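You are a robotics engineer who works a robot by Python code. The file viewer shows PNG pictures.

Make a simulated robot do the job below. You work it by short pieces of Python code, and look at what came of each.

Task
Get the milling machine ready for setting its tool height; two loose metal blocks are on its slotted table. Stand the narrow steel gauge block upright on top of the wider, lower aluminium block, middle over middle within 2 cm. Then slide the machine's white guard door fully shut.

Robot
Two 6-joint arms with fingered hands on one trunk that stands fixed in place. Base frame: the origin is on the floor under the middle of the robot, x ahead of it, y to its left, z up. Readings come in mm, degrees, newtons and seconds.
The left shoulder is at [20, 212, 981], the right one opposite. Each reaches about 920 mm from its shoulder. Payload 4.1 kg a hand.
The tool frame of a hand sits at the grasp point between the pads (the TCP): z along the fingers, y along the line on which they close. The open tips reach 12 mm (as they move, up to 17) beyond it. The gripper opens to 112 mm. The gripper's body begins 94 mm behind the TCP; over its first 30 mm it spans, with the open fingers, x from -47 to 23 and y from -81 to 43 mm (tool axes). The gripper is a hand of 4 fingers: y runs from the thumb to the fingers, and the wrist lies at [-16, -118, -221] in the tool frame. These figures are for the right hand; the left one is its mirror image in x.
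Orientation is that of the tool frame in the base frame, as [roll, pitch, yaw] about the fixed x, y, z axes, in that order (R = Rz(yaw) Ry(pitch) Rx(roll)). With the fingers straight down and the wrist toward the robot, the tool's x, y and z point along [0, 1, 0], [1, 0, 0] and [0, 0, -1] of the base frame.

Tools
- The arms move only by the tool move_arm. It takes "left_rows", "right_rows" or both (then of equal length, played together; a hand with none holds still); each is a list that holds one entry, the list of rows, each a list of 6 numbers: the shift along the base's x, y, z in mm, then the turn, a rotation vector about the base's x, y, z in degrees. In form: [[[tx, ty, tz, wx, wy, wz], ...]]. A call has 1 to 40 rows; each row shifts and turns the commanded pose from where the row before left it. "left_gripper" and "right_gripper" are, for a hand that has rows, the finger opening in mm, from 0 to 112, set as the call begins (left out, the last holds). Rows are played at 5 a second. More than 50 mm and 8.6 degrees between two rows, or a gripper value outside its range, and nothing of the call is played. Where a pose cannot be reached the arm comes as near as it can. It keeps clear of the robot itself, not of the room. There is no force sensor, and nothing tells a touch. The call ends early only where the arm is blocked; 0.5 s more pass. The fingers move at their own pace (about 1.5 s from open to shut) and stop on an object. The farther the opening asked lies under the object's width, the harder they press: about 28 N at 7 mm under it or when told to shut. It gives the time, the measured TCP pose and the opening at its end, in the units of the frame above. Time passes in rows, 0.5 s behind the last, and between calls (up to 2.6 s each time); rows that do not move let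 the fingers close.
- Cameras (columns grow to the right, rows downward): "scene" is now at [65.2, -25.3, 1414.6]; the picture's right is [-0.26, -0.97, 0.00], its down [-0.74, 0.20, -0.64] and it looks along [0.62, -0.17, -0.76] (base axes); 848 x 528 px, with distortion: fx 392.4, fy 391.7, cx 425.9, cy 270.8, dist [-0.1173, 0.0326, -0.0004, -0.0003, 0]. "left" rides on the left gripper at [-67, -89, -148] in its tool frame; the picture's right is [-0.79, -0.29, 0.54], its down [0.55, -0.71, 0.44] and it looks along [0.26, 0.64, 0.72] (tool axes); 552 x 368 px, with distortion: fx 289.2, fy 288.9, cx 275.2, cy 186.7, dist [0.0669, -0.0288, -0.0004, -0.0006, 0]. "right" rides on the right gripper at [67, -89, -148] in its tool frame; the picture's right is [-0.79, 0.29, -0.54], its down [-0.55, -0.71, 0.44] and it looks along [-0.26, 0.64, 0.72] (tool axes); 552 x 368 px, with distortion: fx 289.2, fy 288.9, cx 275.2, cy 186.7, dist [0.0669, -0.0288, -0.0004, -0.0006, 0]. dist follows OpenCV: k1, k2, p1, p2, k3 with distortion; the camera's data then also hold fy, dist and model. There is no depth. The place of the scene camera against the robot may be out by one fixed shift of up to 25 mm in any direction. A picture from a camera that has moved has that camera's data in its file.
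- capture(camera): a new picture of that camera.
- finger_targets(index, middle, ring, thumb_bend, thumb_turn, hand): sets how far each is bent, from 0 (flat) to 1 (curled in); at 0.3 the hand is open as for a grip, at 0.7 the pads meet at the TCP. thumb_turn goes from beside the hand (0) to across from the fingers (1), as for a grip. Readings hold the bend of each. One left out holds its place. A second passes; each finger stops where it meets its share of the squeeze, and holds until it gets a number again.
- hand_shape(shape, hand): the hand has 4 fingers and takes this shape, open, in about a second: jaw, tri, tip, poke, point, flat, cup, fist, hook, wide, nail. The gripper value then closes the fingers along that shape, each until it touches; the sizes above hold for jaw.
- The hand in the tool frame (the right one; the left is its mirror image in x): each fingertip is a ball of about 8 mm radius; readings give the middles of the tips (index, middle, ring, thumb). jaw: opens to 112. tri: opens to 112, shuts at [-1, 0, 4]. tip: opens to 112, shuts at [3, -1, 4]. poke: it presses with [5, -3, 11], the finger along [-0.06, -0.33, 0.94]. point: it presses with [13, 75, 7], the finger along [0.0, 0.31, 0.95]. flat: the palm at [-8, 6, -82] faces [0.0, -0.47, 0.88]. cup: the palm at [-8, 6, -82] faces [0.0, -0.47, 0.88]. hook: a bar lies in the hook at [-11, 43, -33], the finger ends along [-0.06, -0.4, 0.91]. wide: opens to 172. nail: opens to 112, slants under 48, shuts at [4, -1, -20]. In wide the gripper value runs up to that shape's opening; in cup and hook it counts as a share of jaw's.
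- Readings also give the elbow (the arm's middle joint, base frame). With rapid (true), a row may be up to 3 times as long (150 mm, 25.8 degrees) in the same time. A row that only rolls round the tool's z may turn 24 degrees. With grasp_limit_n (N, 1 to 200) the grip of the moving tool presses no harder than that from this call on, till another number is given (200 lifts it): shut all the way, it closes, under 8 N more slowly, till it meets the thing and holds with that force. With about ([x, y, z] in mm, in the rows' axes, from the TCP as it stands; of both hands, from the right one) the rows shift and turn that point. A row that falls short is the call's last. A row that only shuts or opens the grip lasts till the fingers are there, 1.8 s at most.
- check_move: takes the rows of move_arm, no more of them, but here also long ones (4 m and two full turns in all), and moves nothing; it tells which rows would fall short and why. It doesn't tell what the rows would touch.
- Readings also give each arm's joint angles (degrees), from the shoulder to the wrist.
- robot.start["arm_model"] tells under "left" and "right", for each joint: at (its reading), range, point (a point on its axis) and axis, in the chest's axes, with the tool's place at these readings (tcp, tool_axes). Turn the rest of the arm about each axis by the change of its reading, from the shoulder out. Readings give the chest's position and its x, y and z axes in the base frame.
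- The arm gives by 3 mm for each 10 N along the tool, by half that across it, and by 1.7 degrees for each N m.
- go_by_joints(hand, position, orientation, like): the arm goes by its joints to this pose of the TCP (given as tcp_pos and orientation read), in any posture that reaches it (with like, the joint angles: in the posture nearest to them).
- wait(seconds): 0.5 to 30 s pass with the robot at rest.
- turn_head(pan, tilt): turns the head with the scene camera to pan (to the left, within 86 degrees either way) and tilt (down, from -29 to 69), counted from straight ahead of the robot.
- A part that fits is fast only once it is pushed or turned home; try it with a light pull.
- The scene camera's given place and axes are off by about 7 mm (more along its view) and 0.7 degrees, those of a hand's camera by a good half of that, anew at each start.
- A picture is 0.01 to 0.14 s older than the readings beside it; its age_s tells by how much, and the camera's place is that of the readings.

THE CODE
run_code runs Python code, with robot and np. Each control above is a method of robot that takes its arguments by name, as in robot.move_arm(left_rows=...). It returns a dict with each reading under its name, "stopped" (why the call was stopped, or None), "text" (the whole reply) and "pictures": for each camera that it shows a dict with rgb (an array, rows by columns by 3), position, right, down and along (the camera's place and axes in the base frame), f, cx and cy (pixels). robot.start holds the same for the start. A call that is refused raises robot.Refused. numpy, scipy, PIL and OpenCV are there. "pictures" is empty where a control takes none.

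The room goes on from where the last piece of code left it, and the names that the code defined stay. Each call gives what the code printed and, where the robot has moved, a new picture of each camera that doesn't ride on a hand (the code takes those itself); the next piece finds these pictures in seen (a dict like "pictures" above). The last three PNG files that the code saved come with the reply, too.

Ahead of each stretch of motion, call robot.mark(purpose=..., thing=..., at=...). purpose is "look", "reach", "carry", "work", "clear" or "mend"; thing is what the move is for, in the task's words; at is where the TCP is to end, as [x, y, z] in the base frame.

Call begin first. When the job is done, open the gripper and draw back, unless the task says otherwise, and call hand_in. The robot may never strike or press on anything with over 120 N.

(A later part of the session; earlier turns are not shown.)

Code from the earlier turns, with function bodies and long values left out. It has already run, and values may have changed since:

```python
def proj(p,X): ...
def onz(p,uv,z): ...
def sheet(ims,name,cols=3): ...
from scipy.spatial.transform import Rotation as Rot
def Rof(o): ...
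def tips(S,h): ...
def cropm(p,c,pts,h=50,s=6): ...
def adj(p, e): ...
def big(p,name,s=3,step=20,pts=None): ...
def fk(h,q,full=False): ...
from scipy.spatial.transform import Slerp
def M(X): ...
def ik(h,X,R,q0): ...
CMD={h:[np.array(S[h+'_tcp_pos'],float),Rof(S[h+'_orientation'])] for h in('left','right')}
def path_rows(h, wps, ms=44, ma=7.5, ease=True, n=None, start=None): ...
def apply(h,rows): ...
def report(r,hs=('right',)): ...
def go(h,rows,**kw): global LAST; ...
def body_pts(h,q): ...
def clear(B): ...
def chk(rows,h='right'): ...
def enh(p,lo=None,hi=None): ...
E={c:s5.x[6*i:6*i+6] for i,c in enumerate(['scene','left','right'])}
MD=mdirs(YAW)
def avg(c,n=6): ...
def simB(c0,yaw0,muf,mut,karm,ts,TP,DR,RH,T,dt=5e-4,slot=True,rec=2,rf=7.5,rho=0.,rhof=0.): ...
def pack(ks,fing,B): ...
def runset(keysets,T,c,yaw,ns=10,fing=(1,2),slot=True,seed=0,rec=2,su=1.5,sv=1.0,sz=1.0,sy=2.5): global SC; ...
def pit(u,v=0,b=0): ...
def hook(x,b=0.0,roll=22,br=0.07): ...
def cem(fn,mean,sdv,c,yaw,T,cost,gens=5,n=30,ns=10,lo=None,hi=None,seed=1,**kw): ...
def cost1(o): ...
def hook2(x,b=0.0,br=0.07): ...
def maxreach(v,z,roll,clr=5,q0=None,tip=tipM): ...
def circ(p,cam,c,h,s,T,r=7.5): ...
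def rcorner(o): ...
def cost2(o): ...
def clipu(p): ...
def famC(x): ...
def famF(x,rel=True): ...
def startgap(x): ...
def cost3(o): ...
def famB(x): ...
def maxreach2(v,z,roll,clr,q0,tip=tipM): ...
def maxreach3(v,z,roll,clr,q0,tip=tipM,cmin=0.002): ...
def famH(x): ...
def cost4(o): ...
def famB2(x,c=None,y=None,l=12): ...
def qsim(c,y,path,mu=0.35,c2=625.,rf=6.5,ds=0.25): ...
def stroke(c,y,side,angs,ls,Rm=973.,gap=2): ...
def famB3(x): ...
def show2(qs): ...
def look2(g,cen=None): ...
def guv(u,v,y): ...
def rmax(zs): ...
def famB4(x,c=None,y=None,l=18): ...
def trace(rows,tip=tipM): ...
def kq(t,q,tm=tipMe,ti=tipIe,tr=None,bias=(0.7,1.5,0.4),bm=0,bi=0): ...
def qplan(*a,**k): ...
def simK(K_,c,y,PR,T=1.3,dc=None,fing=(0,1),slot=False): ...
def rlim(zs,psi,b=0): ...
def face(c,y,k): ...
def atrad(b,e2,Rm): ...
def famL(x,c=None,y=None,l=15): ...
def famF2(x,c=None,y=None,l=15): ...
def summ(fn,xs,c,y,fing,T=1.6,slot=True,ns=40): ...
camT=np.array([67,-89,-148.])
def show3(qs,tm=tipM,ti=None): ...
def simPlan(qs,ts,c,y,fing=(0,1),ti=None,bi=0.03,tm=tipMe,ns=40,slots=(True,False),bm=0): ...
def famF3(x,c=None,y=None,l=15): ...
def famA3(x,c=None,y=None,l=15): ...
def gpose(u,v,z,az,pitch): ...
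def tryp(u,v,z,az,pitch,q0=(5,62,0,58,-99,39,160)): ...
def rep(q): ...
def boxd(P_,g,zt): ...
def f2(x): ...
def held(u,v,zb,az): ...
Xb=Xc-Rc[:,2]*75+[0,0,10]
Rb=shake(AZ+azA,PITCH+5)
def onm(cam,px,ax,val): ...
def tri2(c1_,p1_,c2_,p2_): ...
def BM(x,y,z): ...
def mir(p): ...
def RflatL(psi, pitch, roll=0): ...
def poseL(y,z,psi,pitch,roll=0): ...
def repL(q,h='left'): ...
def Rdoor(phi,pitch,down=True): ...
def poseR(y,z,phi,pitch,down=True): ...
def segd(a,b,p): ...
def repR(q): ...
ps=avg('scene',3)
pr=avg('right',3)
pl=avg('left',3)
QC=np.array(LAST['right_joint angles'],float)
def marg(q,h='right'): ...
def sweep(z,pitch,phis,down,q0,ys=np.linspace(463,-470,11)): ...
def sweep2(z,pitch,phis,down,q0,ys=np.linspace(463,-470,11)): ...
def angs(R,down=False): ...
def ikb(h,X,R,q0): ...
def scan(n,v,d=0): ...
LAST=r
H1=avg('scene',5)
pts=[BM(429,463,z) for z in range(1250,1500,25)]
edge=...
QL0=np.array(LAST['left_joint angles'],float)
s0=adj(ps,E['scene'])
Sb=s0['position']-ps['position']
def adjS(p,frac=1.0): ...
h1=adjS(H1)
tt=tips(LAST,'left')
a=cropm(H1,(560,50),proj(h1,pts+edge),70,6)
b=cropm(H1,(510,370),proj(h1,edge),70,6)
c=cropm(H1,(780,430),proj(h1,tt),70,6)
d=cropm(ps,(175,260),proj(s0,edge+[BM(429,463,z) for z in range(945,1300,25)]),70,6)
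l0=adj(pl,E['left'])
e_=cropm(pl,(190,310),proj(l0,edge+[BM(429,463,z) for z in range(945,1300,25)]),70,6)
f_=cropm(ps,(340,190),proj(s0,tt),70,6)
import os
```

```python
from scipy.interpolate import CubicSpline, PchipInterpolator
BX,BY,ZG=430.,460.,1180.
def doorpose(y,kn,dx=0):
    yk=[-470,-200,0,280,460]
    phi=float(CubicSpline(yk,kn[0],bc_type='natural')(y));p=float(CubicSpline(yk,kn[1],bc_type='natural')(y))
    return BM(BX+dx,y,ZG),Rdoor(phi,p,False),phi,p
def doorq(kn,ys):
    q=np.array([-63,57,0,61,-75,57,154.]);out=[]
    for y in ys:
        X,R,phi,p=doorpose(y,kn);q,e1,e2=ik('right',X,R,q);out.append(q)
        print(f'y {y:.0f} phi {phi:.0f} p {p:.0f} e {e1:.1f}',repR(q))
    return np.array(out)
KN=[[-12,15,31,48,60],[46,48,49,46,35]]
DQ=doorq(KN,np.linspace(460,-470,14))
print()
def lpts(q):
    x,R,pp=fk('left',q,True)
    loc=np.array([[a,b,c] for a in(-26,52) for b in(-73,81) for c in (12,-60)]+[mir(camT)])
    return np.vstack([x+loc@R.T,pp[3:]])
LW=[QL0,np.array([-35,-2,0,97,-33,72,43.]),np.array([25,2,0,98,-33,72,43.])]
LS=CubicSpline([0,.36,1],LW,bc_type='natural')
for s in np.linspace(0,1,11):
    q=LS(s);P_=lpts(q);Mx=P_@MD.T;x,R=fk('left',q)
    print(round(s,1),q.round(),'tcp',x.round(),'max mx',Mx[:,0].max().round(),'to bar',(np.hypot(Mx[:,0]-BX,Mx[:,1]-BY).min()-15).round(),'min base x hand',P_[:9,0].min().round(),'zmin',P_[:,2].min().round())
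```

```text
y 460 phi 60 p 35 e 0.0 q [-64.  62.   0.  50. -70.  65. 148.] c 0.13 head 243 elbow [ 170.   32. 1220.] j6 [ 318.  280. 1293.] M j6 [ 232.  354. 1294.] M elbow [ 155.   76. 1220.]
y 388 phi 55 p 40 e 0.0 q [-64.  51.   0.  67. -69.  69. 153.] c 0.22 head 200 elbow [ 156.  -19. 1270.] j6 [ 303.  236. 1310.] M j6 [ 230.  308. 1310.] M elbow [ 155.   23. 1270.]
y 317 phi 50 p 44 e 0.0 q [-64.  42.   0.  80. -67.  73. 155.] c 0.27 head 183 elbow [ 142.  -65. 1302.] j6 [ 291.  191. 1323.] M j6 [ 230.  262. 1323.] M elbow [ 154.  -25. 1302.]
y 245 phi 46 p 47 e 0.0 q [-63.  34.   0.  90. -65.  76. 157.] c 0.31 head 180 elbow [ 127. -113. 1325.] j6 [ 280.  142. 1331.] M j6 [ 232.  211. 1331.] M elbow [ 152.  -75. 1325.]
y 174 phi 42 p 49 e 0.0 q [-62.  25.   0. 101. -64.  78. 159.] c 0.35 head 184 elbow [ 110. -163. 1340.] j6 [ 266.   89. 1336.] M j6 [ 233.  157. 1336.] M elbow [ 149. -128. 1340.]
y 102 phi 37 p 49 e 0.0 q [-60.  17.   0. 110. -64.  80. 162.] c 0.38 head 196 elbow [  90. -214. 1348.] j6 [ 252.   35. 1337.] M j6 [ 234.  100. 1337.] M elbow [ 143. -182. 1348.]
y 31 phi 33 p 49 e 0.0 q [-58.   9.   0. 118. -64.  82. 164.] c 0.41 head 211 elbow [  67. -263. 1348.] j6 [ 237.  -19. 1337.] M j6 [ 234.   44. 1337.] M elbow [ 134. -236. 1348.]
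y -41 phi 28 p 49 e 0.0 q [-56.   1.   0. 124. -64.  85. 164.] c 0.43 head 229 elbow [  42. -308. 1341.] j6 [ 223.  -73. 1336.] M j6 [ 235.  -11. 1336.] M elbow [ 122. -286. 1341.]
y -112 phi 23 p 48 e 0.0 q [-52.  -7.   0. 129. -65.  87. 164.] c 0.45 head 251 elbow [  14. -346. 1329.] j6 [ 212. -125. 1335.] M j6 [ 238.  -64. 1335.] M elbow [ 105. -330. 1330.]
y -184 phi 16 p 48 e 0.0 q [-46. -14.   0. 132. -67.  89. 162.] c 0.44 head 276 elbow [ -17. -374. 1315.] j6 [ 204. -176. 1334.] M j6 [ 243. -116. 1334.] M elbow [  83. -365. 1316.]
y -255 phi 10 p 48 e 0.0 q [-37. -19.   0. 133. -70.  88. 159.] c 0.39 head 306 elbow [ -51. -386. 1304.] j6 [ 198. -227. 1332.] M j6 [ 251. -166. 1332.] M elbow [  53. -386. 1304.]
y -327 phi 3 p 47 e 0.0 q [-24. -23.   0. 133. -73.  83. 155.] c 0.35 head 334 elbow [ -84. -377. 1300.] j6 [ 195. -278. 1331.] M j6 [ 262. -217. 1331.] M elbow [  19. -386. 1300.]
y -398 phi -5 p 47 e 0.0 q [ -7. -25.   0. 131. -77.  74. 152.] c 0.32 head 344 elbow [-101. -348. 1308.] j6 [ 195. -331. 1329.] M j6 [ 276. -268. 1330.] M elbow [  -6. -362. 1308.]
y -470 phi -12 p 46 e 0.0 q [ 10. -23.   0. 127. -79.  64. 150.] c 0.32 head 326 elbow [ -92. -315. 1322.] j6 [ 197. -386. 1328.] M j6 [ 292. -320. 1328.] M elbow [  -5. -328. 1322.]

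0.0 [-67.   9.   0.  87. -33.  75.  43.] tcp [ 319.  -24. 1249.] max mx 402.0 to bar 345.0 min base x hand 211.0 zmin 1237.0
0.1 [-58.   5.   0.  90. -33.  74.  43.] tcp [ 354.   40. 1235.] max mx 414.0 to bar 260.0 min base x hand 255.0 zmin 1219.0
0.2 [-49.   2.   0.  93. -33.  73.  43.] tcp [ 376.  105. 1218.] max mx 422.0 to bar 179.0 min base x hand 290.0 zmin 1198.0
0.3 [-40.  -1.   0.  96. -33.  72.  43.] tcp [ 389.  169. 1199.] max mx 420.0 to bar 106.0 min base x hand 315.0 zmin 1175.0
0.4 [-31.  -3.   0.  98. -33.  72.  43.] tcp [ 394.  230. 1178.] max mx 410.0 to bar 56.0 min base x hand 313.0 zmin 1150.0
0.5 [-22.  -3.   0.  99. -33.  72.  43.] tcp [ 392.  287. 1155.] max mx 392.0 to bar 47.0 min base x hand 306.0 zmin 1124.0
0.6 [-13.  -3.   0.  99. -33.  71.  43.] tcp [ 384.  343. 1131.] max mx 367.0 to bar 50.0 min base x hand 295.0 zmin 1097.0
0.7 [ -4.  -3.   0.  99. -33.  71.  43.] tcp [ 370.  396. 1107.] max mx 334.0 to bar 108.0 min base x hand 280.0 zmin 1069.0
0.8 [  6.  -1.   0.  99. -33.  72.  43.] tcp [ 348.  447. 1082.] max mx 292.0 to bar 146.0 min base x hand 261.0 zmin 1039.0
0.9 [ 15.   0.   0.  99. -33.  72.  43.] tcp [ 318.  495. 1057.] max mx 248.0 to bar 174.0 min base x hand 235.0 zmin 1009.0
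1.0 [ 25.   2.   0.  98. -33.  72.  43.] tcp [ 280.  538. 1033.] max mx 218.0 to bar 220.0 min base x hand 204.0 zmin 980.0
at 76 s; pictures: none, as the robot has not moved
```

```python
LW=[QL0,np.array([-36,-8,0,104,-33,70,43.]),np.array([25,-3,0,102,-33,72,43.])]
LS=CubicSpline([0,.38,1],LW,bc_type='natural')
for s in np.linspace(0,1,11):
    q=LS(s);P_=lpts(q);Mx=P_@MD.T;x,R=fk('left',q)
    print(round(s,1),q.round(),'tcp',x.round(),'max mx',Mx[:,0].max().round(),'to bar',(np.hypot(Mx[:,0]-BX,Mx[:,1]-BY).min()-15).round(),'min base x hand',P_[:9,0].min().round(),'zmin',P_[:,2].min().round())
print('CMD',CMD['left'][0],CMD['right'][0],M(CMD['right'][0]),angs(CMD['right'][1]),'Xb',M(Xb),angs(Rb))
Xg,Rg,phg,pg=doorpose(BY,KN)
fw=MD.T@np.array([np.cos(np.radians(phg)),np.sin(np.radians(phg)),0])
WR=[(Xb,Rb),(BM(700,-255,1085),Rdoor(-8,54,False)),(BM(570,-90,1160),Rdoor(14,54,False)),(BM(450,190,1180),Rdoor(42,47,False)),(Xg-75*fw,Rdoor(phg,pg+2,False))]
q=QC.copy()
for X,R in WR:
    q,e1,e2=ik('right',X,R,q);print(M(X),round(e1,1),repR(q),'clr',np.round(clear(body_pts('right',q))))
def camat(X,R,c='right'):
    p=dict(pr);R0=Rof(LAST['right_orientation']);X0=np.array(LAST['right_tcp_pos']);D=R@R0.T
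    p['position']=X+D@(pr['position']-X0)
    for k in('right','down','along'): p[k]=D@pr[k]
    return p
for X,R in WR[:3]: print('stack in right cam',proj(camat(X,R),[[728,-508,969],[728,-508,900]]).round())
print('bar in right cam',proj(camat(*WR[-1]),[BM(BX,BY,z) for z in (1100,1180,1260,1340)]).round())
```

```text
0.0 [-67.   9.   0.  87. -33.  75.  43.] tcp [ 319.  -24. 1249.] max mx 402.0 to bar 345.0 min base x hand 211.0 zmin 1237.0
0.1 [-59.   4.   0.  92. -33.  73.  43.] tcp [ 344.   43. 1234.] max mx 405.0 to bar 263.0 min base x hand 244.0 zmin 1219.0
0.2 [-51.  -1.   0.  97. -33.  72.  43.] tcp [ 358.  108. 1216.] max mx 402.0 to bar 187.0 min base x hand 267.0 zmin 1197.0
0.3 [-43.  -6.   0. 101. -33.  71.  43.] tcp [ 363.  169. 1195.] max mx 394.0 to bar 123.0 min base x hand 284.0 zmin 1173.0
0.4 [-34.  -8.   0. 104. -33.  70.  43.] tcp [ 363.  227. 1174.] max mx 380.0 to bar 84.0 min base x hand 284.0 zmin 1148.0
0.5 [-25. -10.   0. 106. -33.  70.  43.] tcp [ 359.  281. 1152.] max mx 361.0 to bar 83.0 min base x hand 274.0 zmin 1122.0
0.6 [-16. -10.   0. 107. -33.  70.  43.] tcp [ 351.  334. 1130.] max mx 337.0 to bar 78.0 min base x hand 262.0 zmin 1097.0
0.7 [ -6.  -9.   0. 106. -33.  70.  43.] tcp [ 337.  385. 1109.] max mx 306.0 to bar 120.0 min base x hand 248.0 zmin 1073.0
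0.8 [  4.  -8.   0. 105. -33.  71.  43.] tcp [ 318.  436. 1087.] max mx 267.0 to bar 180.0 min base x hand 230.0 zmin 1046.0
0.9 [ 15.  -5.   0. 104. -33.  71.  43.] tcp [ 291.  485. 1066.] max mx 220.0 to bar 198.0 min base x hand 207.0 zmin 1019.0
1.0 [ 25.  -3.   0. 102. -33.  72.  43.] tcp [ 254.  530. 1045.] max mx 193.0 to bar 236.0 min base x hand 178.0 zmin 993.0
CMD [ 319.8  -23.6 1248.5] [ 723.57689002 -506.88551201  957.1       ] [ 832.  -297.2  957.1] (np.float64(-17.359970608532528), np.float64(45.3), np.float64(6.4859790747110054e-15)) Xb [ 781.6 -281.4 1020.4] (np.float64(-17.359970608532482), np.float64(50.300000000000004), np.float64(1.5902773407317584e-15))
[ 781.6 -281.4 1020.4] 0.0 q [ -1.  47.   0.  64. -75.  79. 160.] c 0.21 head 423 elbow [ 316. -287. 1195.] j6 [ 613. -296. 1180.] M j6 [ 670. -123. 1180.] M elbow [ 381. -193. 1195.] clr [214. 181.]
[ 700. -255. 1085.] 0.0 q [ -7.  29.   0.  87. -73.  77. 158.] c 0.30 head 373 elbow [ 228. -294. 1280.] j6 [ 523. -266. 1254.] M j6 [ 574. -118. 1254.] M elbow [ 297. -223. 1280.] clr [323. 274.]
[ 570.  -90. 1160.] 0.0 q [-33.  15.   0. 105. -68.  81. 156.] c 0.37 head 301 elbow [ 128. -266. 1334.] j6 [ 385. -116. 1329.] M j6 [ 402.  -10. 1329.] M elbow [ 194. -222. 1334.] clr [487. 428.]
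[ 450.  190. 1180.] 0.0 q [-60.  28.   0.  98. -67.  76. 160.] c 0.34 head 194 elbow [ 123. -152. 1335.] j6 [ 285.   97. 1331.] M j6 [ 250.  169. 1331.] M elbow [ 158. -114. 1335.] clr [592. 528.]
[ 392.5  395.  1180. ] 0.0 q [-66.  46.   0.  79. -74.  64. 161.] c 0.25 head 177 elbow [ 137.  -37. 1290.] j6 [ 267.  230. 1300.] M j6 [ 197.  292. 1300.] M elbow [ 142.    0. 1290.] clr [605. 538.]
stack in right cam [[212. 271.]
 [230. 305.]]
stack in right cam [[157. 257.]
 [175. 285.]]
stack in right cam [[211. 154.]
 [218. 180.]]
bar in right cam [[227. 293.]
 [181. 242.]
 [105. 157.]
 [-47. -12.]]
at 76 s; pictures: none, as the robot has not moved
```

```python
def rows_from(start,wps):
    out=[];p,R=start
    for X,Q in wps:
        out.append([float(v) for v in np.r_[X-p,np.degrees(Rot.from_matrix(Q@R.T).as_rotvec())]]);p,R=X,Q
    return out
x0,R0=fk('left',QL0);dX=CMD['left'][0]-x0;dR=CMD['left'][1]@R0.T
LP=[(lambda t:(t[0]+dX,dR@t[1]))(fk('left',LS(s))) for s in np.linspace(0,1,9)[1:]]
sl=Slerp([0,1],Rot.from_matrix([CMD['right'][1],Rb]))
RP=[(CMD['right'][0]+(Xb-CMD['right'][0])*s,sl(s).as_matrix()) for s in (.25,.5,.75,1)]
sl=Slerp([0,1],Rot.from_matrix([Rb,WR[1][1]]))
RP+=[(Xb+(WR[1][0]-Xb)*s,sl(s).as_matrix()) for s in (.25,.5,.75,1)]
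RP+=WR[2:]+[(Xg,Rg)]+[doorpose(y,KN)[:2] for y in np.linspace(460,-480,21)[1:]]
rr=rows_from(CMD['right'],RP);lr=rows_from(CMD['left'],LP);lr+=[[0.]*6]*(len(rr)-len(lr))
print(len(rr))
print(robot.check_move(left_rows=[lr],right_rows=[rr])['text'])
```

```text
32
every row is in reach
left fingertips at the last pose, as now bent (base frame): [[288.0, 573.0, 1011.0], [268.0, 586.0, 1014.0], [250.0, 598.0, 1021.0], [230.0, 477.0, 1072.0]]
right fingertips at the last pose, as now bent (base frame): [[278.0, -620.0, 1183.0], [264.0, -613.0, 1169.0], [255.0, -532.0, 1193.0], [314.0, -537.0, 1177.0]]
at 76 s; pictures: scene
```

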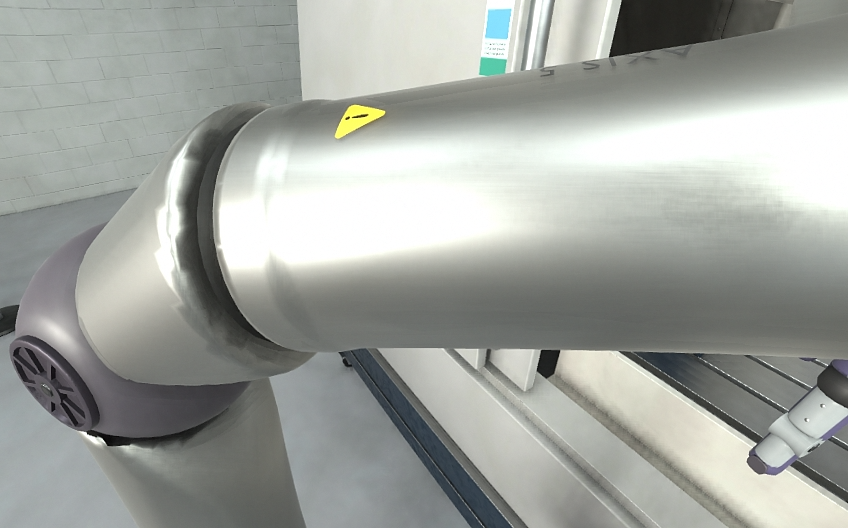

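```python
LP=[(lambda t:(t[0]+dX,dR@t[1]))(fk('left',LS(s))) for s in np.linspace(0,1,21)[1:]]
lr=path_rows('left',LP,ms=44,ma=7.5);n=len(lr)
rr=path_rows('right',WR[:2],n=n)
print(n,np.abs(np.linalg.norm(np.array(lr)[:,:3],axis=1)).max(),np.linalg.norm(np.array(lr)[:,3:],axis=1).max(),np.linalg.norm(np.array(rr)[:,:3],axis=1).max())
t=robot.check_move(left_rows=[lr],right_rows=[rr])['text'];print(t)
assert t.startswith('every row')
robot.mark(purpose="clear",thing="steel gauge block on the aluminium block; left arm out of the door's path",at=[float(v) for v in WR[1][0].round()])
r=robot.move_arm(left_rows=[lr],right_rows=[rr]);apply('left',lr);apply('right',rr);LAST=r;report(r,('right','left'))
A2=avg('right',5);big(A2,'r.png',3,40)
H2=avg('scene',5);big(H2,'s.png',2,40)
```

```text
16 43.11669939412179 7.3501603890118785 12.9557060956698
every row is in reach
left fingertips at the last pose, as now bent (base frame): [[288.0, 574.0, 1011.0], [269.0, 586.0, 1014.0], [250.0, 598.0, 1021.0], [230.0, 477.0, 1072.0]]
right fingertips at the last pose, as now bent (base frame): [[600.0, -476.0, 1087.0], [584.0, -469.0, 1076.0], [572.0, -391.0, 1106.0], [628.0, -389.0, 1082.0]]
t 79.7 stopped None
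right [608.4, -430.1, 1086.0] [179.6, -35.9, -22.9] err [0.9 1.2 1. ] [-0.3  0.2  0.2] gap 76.5 bend [0.43, 0.43, 0.94, 0.42, 0.99] q [-7.1, 28.7, 0.0, 86.8, -73.1, 77.2, 157.5]
  tips tool [[10.3, 45.5, 4.9], [-10.8, 45.0, 3.9], [-27.6, -21.8, -45.2], [-0.2, -46.1, 4.1]] 
  tips base [[600.8, -476.3, 1088.3], [584.8, -469.0, 1076.8], [572.1, -390.7, 1106.3], [628.6, -388.6, 1082.3]]
left [254.9, 530.8, 1044.7] [-152.7, -9.0, 150.5] err [0.2 1.  0.3] [-0.2 -0.3  0.3] gap 111.7 bend [0.3, 0.3, 0.3, 0.3, 0.97] q [25.3, -2.9, 0.0, 101.9, -32.7, 71.8, 42.8]
  tips tool [[-12.3, 63.6, 4.3], [10.8, 64.5, 4.1], [34.4, 64.3, 0.1], [0.5, -63.9, 1.3]] 
  tips base [[287.8, 574.8, 1010.2], [268.4, 586.9, 1013.6], [249.4, 599.5, 1020.9], [230.0, 478.9, 1072.6]]
at 80 s; pictures: scene, r.png, s.png
```

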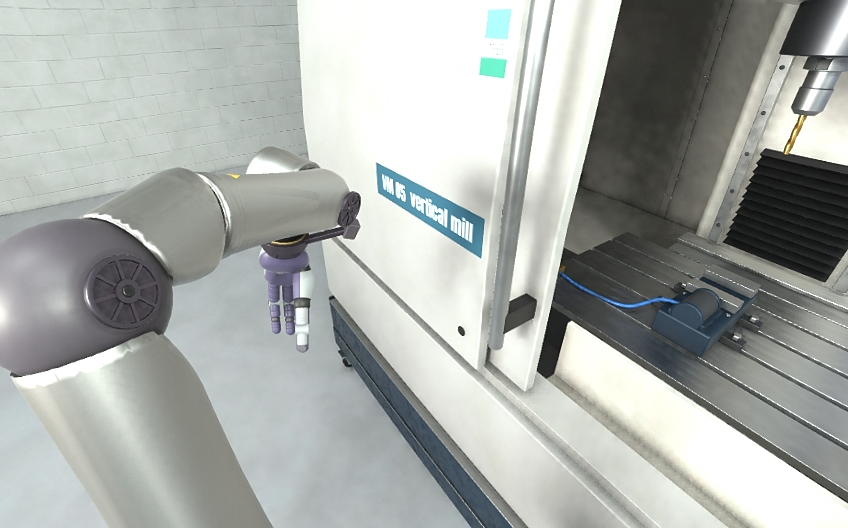

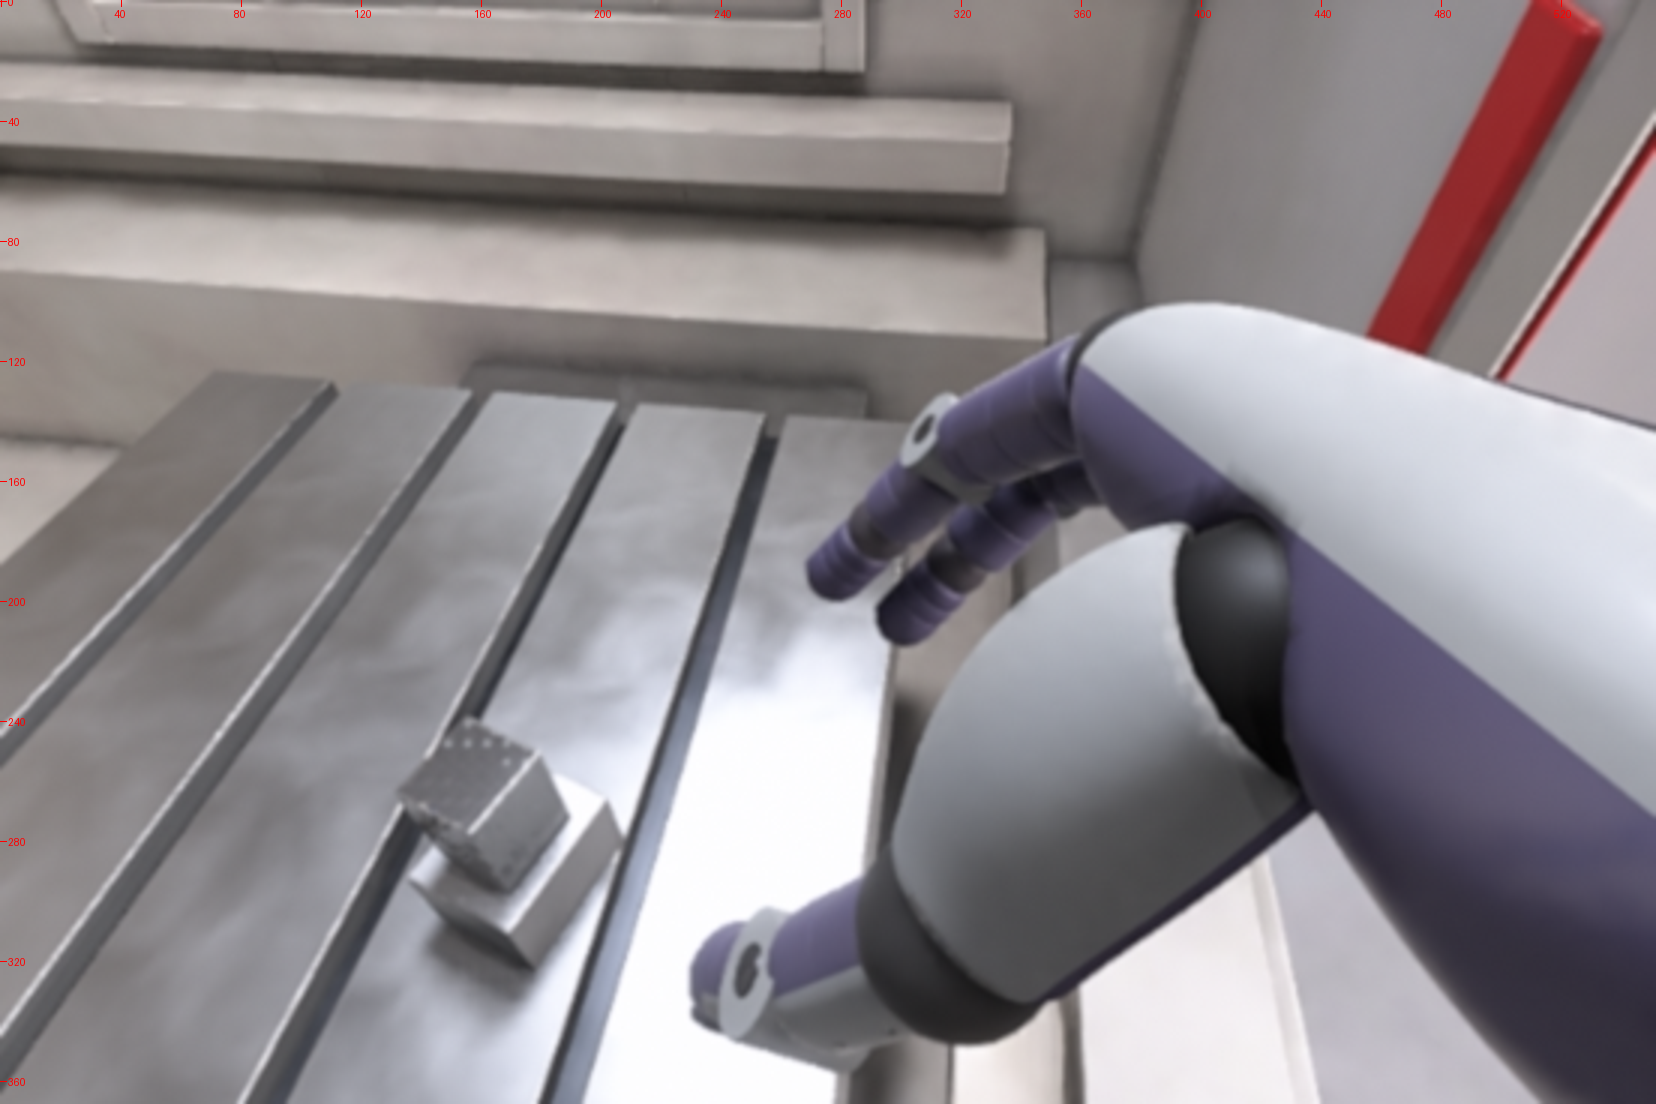

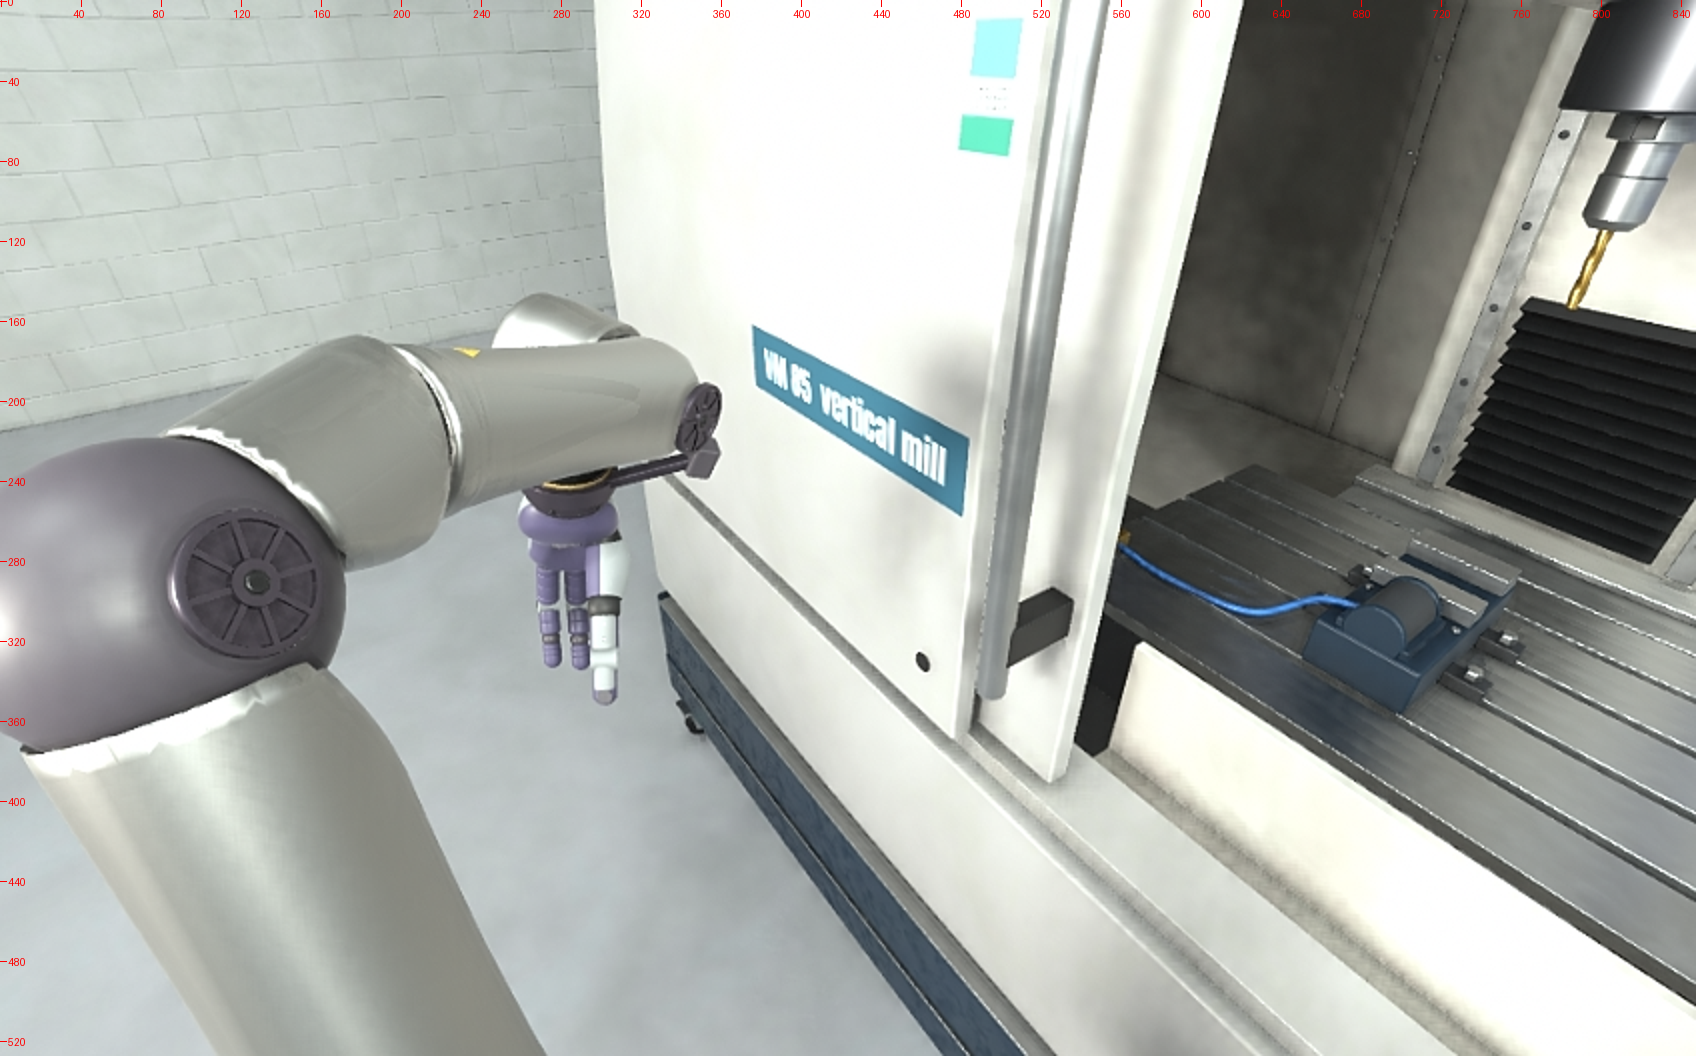

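```python
a2=adj(A2,E['right'])
top=np.array([onz(a2,p,969) for p in ((156,238.5),(180,251.5),(156,278),(133,264))]);al=np.array([onz(a2,p,919) for p in ((137,292),(170,311),(202,266))])
print('gauge top',top.round(1),top.mean(0).round(1));print('alu',al.round(1),((al[0]+al[2])/2).round(1))
h2=adjS(H2)
L2=avg('left',3)
tt=tips(LAST,'left')
bar=[BM(BX,BY,z) for z in range(945,1500,25)]
sheet([cropm(A2,(170,280),proj(a2,list(top)+list(al)),60,7),cropm(H2,(290,320),proj(h2,tt),60,7),cropm(H2,(510,310),proj(h2,bar+edge),60,7),cropm(H2,(520,170),proj(h2,bar),60,7)],'b1.png',2)
big(L2,'l.png',2,40)
```

```text
gauge top [[ 731.8 -532.7  969. ]
 [ 703.4 -512.1  969. ]
 [ 723.8 -484.7  969. ]
 [ 750.2 -504.   969. ]] [ 727.3 -508.4  969. ]
alu [[ 762.4 -497.4  919. ]
 [ 722.1 -470.4  919. ]
 [ 690.7 -519.7  919. ]] [ 726.6 -508.6  919. ]
at 80 s; pictures: b1.png, l.png
```

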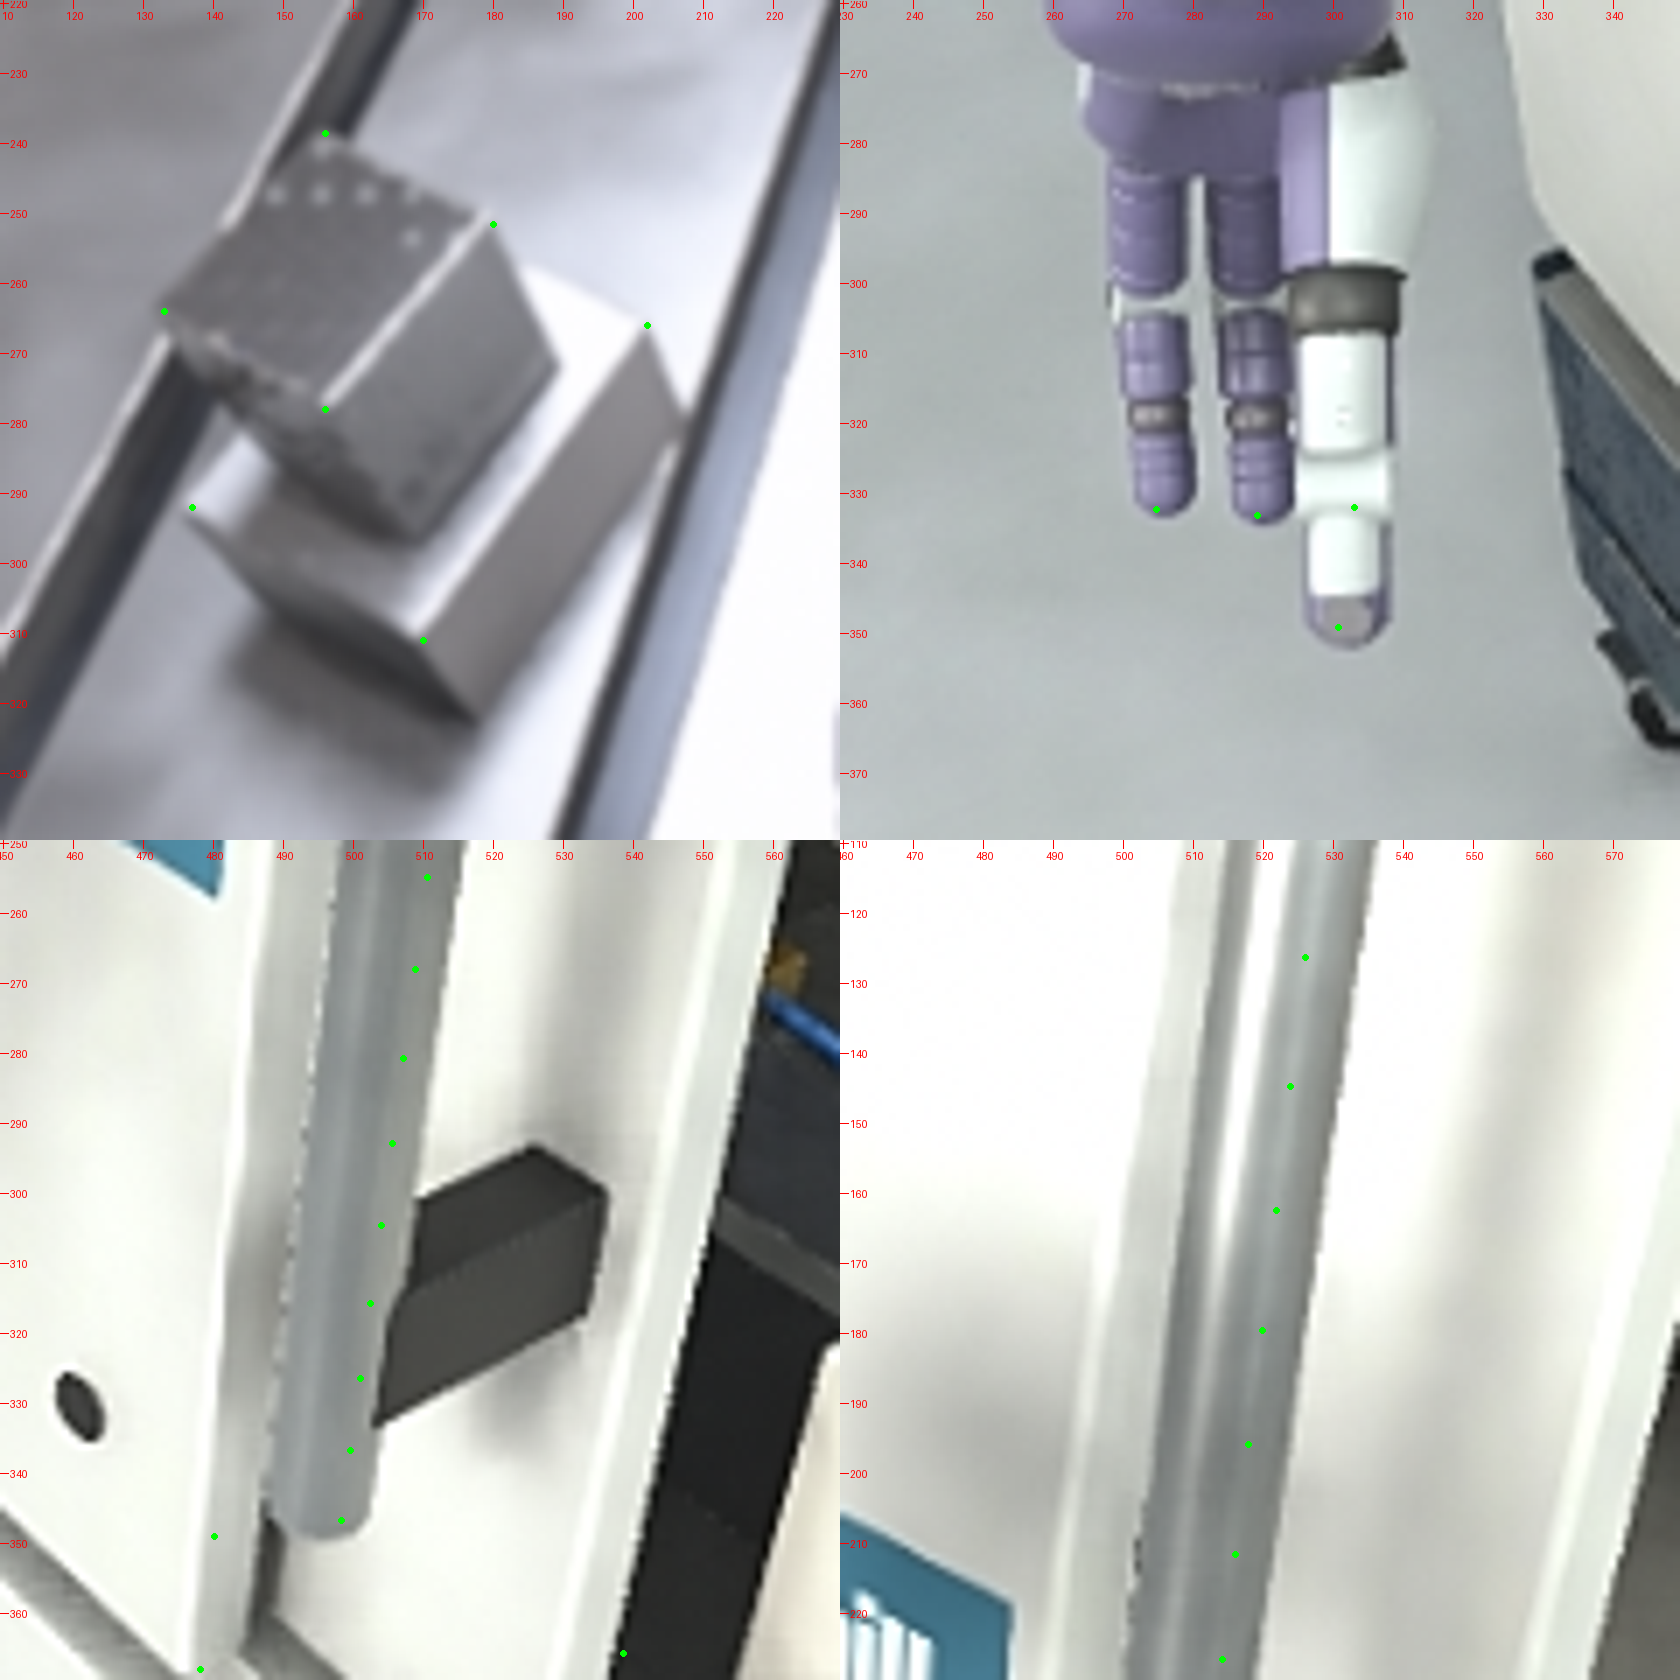

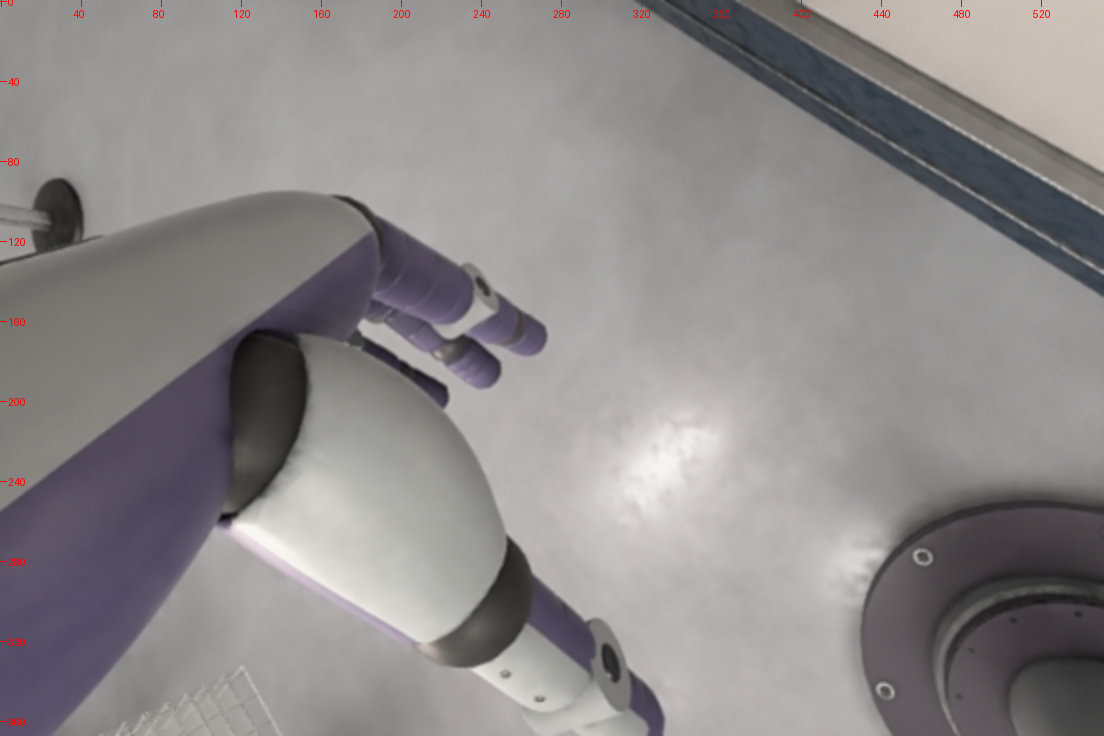

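```python
def smooth(start,wps,k=8):
    P_=np.array([start[0]]+[w[0] for w in wps]);d=np.r_[0,np.cumsum(np.linalg.norm(np.diff(P_,axis=0),axis=1))]
    A=np.array([angs(start[1])[:2]]+[angs(w[1])[:2] for w in wps])
    cs=CubicSpline(d,np.c_[P_,A],bc_type='natural');out=[]
    for s in np.linspace(0,d[-1],k*len(wps)+1)[1:]:
        v=cs(s);out.append((v[:3],Rdoor(v[3],v[4],False)))
    return out
wp=smooth(CMD['right'],WR[2:])
q=np.array(LAST['right_joint angles'],float)
for X,R in wp[::3]+[wp[-1]]:
    q,e1,e2=ik('right',X,R,q);print(M(X),repR(q))
rows=path_rows('right',wp,ms=44,ma=7.5);t=chk(rows);print(len(rows),t)
assert t.startswith('every row')
robot.mark(purpose="reach",thing="guard door handle",at=[float(v) for v in Xg.round()])
r=go('right',rows,right_gripper=85)
A3=avg('right',5);big(A3,'r.png',3,40)
H3=avg('scene',5)
```

```text
[ 680.9 -233.3 1097.1] q [-10.  25.   0.  91. -73.  77. 158.] c 0.32 head 360 elbow [ 209. -290. 1293.] j6 [ 502. -245. 1267.] M j6 [ 548. -103. 1267.] M elbow [ 278. -224. 1293.]
[ 625.  -166.8 1131.5] q [-21.  18.   0. 100. -71.  79. 157.] c 0.35 head 327 elbow [ 161. -279. 1320.] j6 [ 441. -183. 1302.] M j6 [ 474.  -60. 1302.] M elbow [ 229. -227. 1320.]
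[ 573.5  -95.6 1158.5] q [-32.  15.   0. 104. -68.  81. 156.] c 0.37 head 303 elbow [ 130. -267. 1334.] j6 [ 389. -121. 1328.] M j6 [ 407.  -14. 1328.] M elbow [ 196. -223. 1334.]
[ 529.4  -16.6 1173.7] q [-43.  16.   0. 105. -66.  82. 156.] c 0.38 head 268 elbow [ 118. -246. 1340.] j6 [ 347.  -56. 1341.] M j6 [ 349.   38. 1341.] M elbow [ 179. -206. 1340.]
[ 492.2   68.5 1179.5] q [-52.  19.   0. 104. -65.  81. 158.] c 0.37 head 232 elbow [ 117. -212. 1341.] j6 [ 315.    9. 1341.] M j6 [ 301.   92. 1342.] M elbow [ 169. -174. 1342.]
[ 460.5  157.  1180.2] q [-58.  25.   0. 100. -66.  78. 159.] c 0.35 head 203 elbow [ 121. -169. 1338.] j6 [ 292.   74. 1334.] M j6 [ 262.  148. 1334.] M elbow [ 161. -131. 1338.]
[ 433.1  246.4 1179.8] q [-62.  32.   0.  94. -69.  73. 161.] c 0.32 head 183 elbow [ 126. -121. 1327.] j6 [ 277.  135. 1323.] M j6 [ 231.  203. 1323.] M elbow [ 154.  -84. 1327.]
[ 408.3  335.6 1179.8] q [-65.  40.   0.  86. -72.  68. 161.] c 0.28 head 174 elbow [ 132.  -72. 1308.] j6 [ 269.  192. 1310.] M j6 [ 208.  257. 1310.] M elbow [ 146.  -34. 1308.]
[ 392.5  395.  1180. ] q [-66.  46.   0.  79. -74.  64. 161.] c 0.25 head 177 elbow [ 137.  -37. 1290.] j6 [ 267.  230. 1300.] M j6 [ 197.  292. 1300.] M elbow [ 142.    0. 1290.]
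19 every row is in reach
right fingertips at the last pose, as now bent (base frame): [[522.0, 253.0, 1185.0], [513.0, 243.0, 1169.0], [431.0, 257.0, 1186.0], [454.0, 313.0, 1178.0]]
t 84.0 stopped None
right [484.1, 276.3, 1180.3] [179.7, -52.8, 44.7] err [ 1.  -0.7  0.3] [-0.3  0.  -0.2] gap 86.5 bend [0.4, 0.4, 0.94, 0.39, 0.99] q [-66.5, 46.5, 0.0, 78.3, -73.7, 64.2, 160.4]
  tips tool [[11.2, 50.1, 4.0], [-10.8, 49.4, 3.2], [-27.6, -21.8, -45.2], [-0.4, -50.3, 3.8]] 
  tips base [[526.3, 247.5, 1187.0], [515.9, 238.2, 1169.9], [431.2, 255.0, 1185.6], [450.9, 314.1, 1177.5]]
at 84 s; pictures: scene, r.png
```

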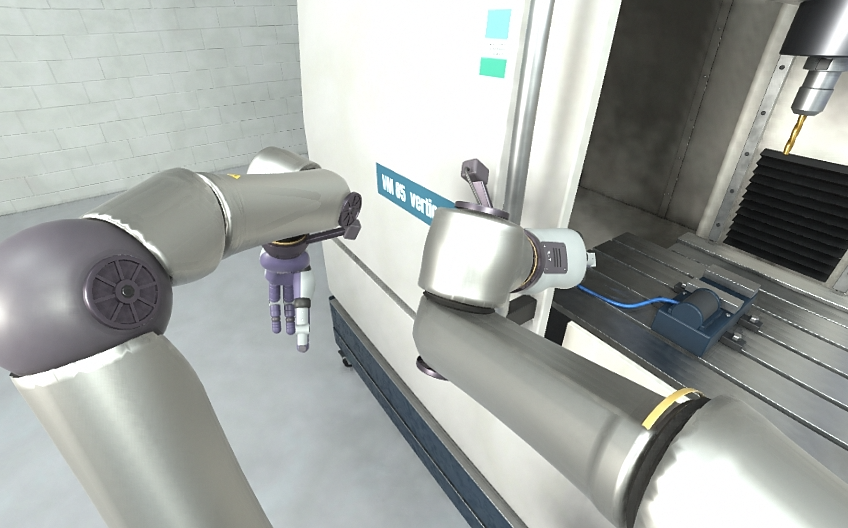

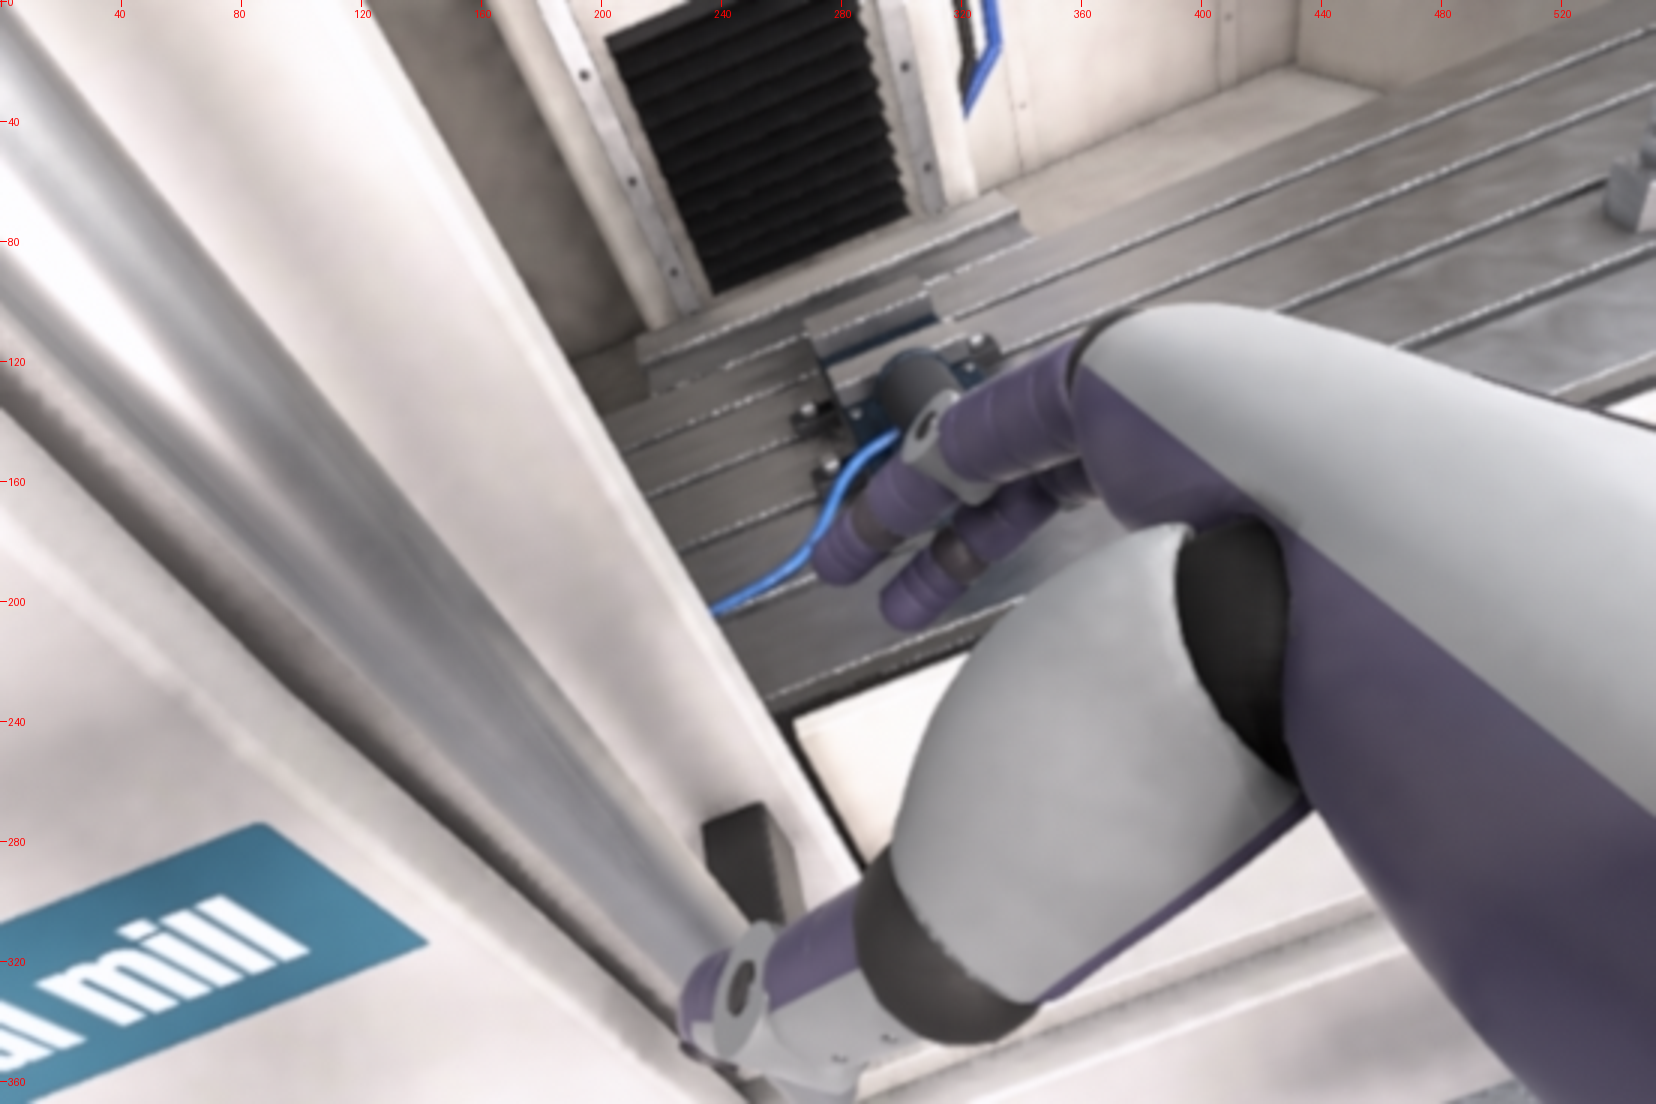

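```python
a3=adj(A3,E['right'])
def silh(cam,bx,by,r,zs):
    o=MD@cam['position'];d=np.array([bx,by])-o[:2];L=np.linalg.norm(d);al=np.arcsin(r/L);b=np.arctan2(d[1],d[0]);out=[]
    for s in(-1,1):
        t=o[:2]+np.sqrt(L*L-r*r)*np.array([np.cos(b+s*al),np.sin(b+s*al)]);out+=[BM(t[0],t[1],z) for z in zs]
    return proj(cam,out)
sp=silh(a3,BX,BY,15,range(1040,1340,15))
Ae=enh(A3,60,255)
sheet([cropm(Ae,c,sp,50,8) for c in ((50,60),(100,150),(160,220),(210,290))],'b1.png',2)
```

```text
at 84 s; pictures: b1.png
```

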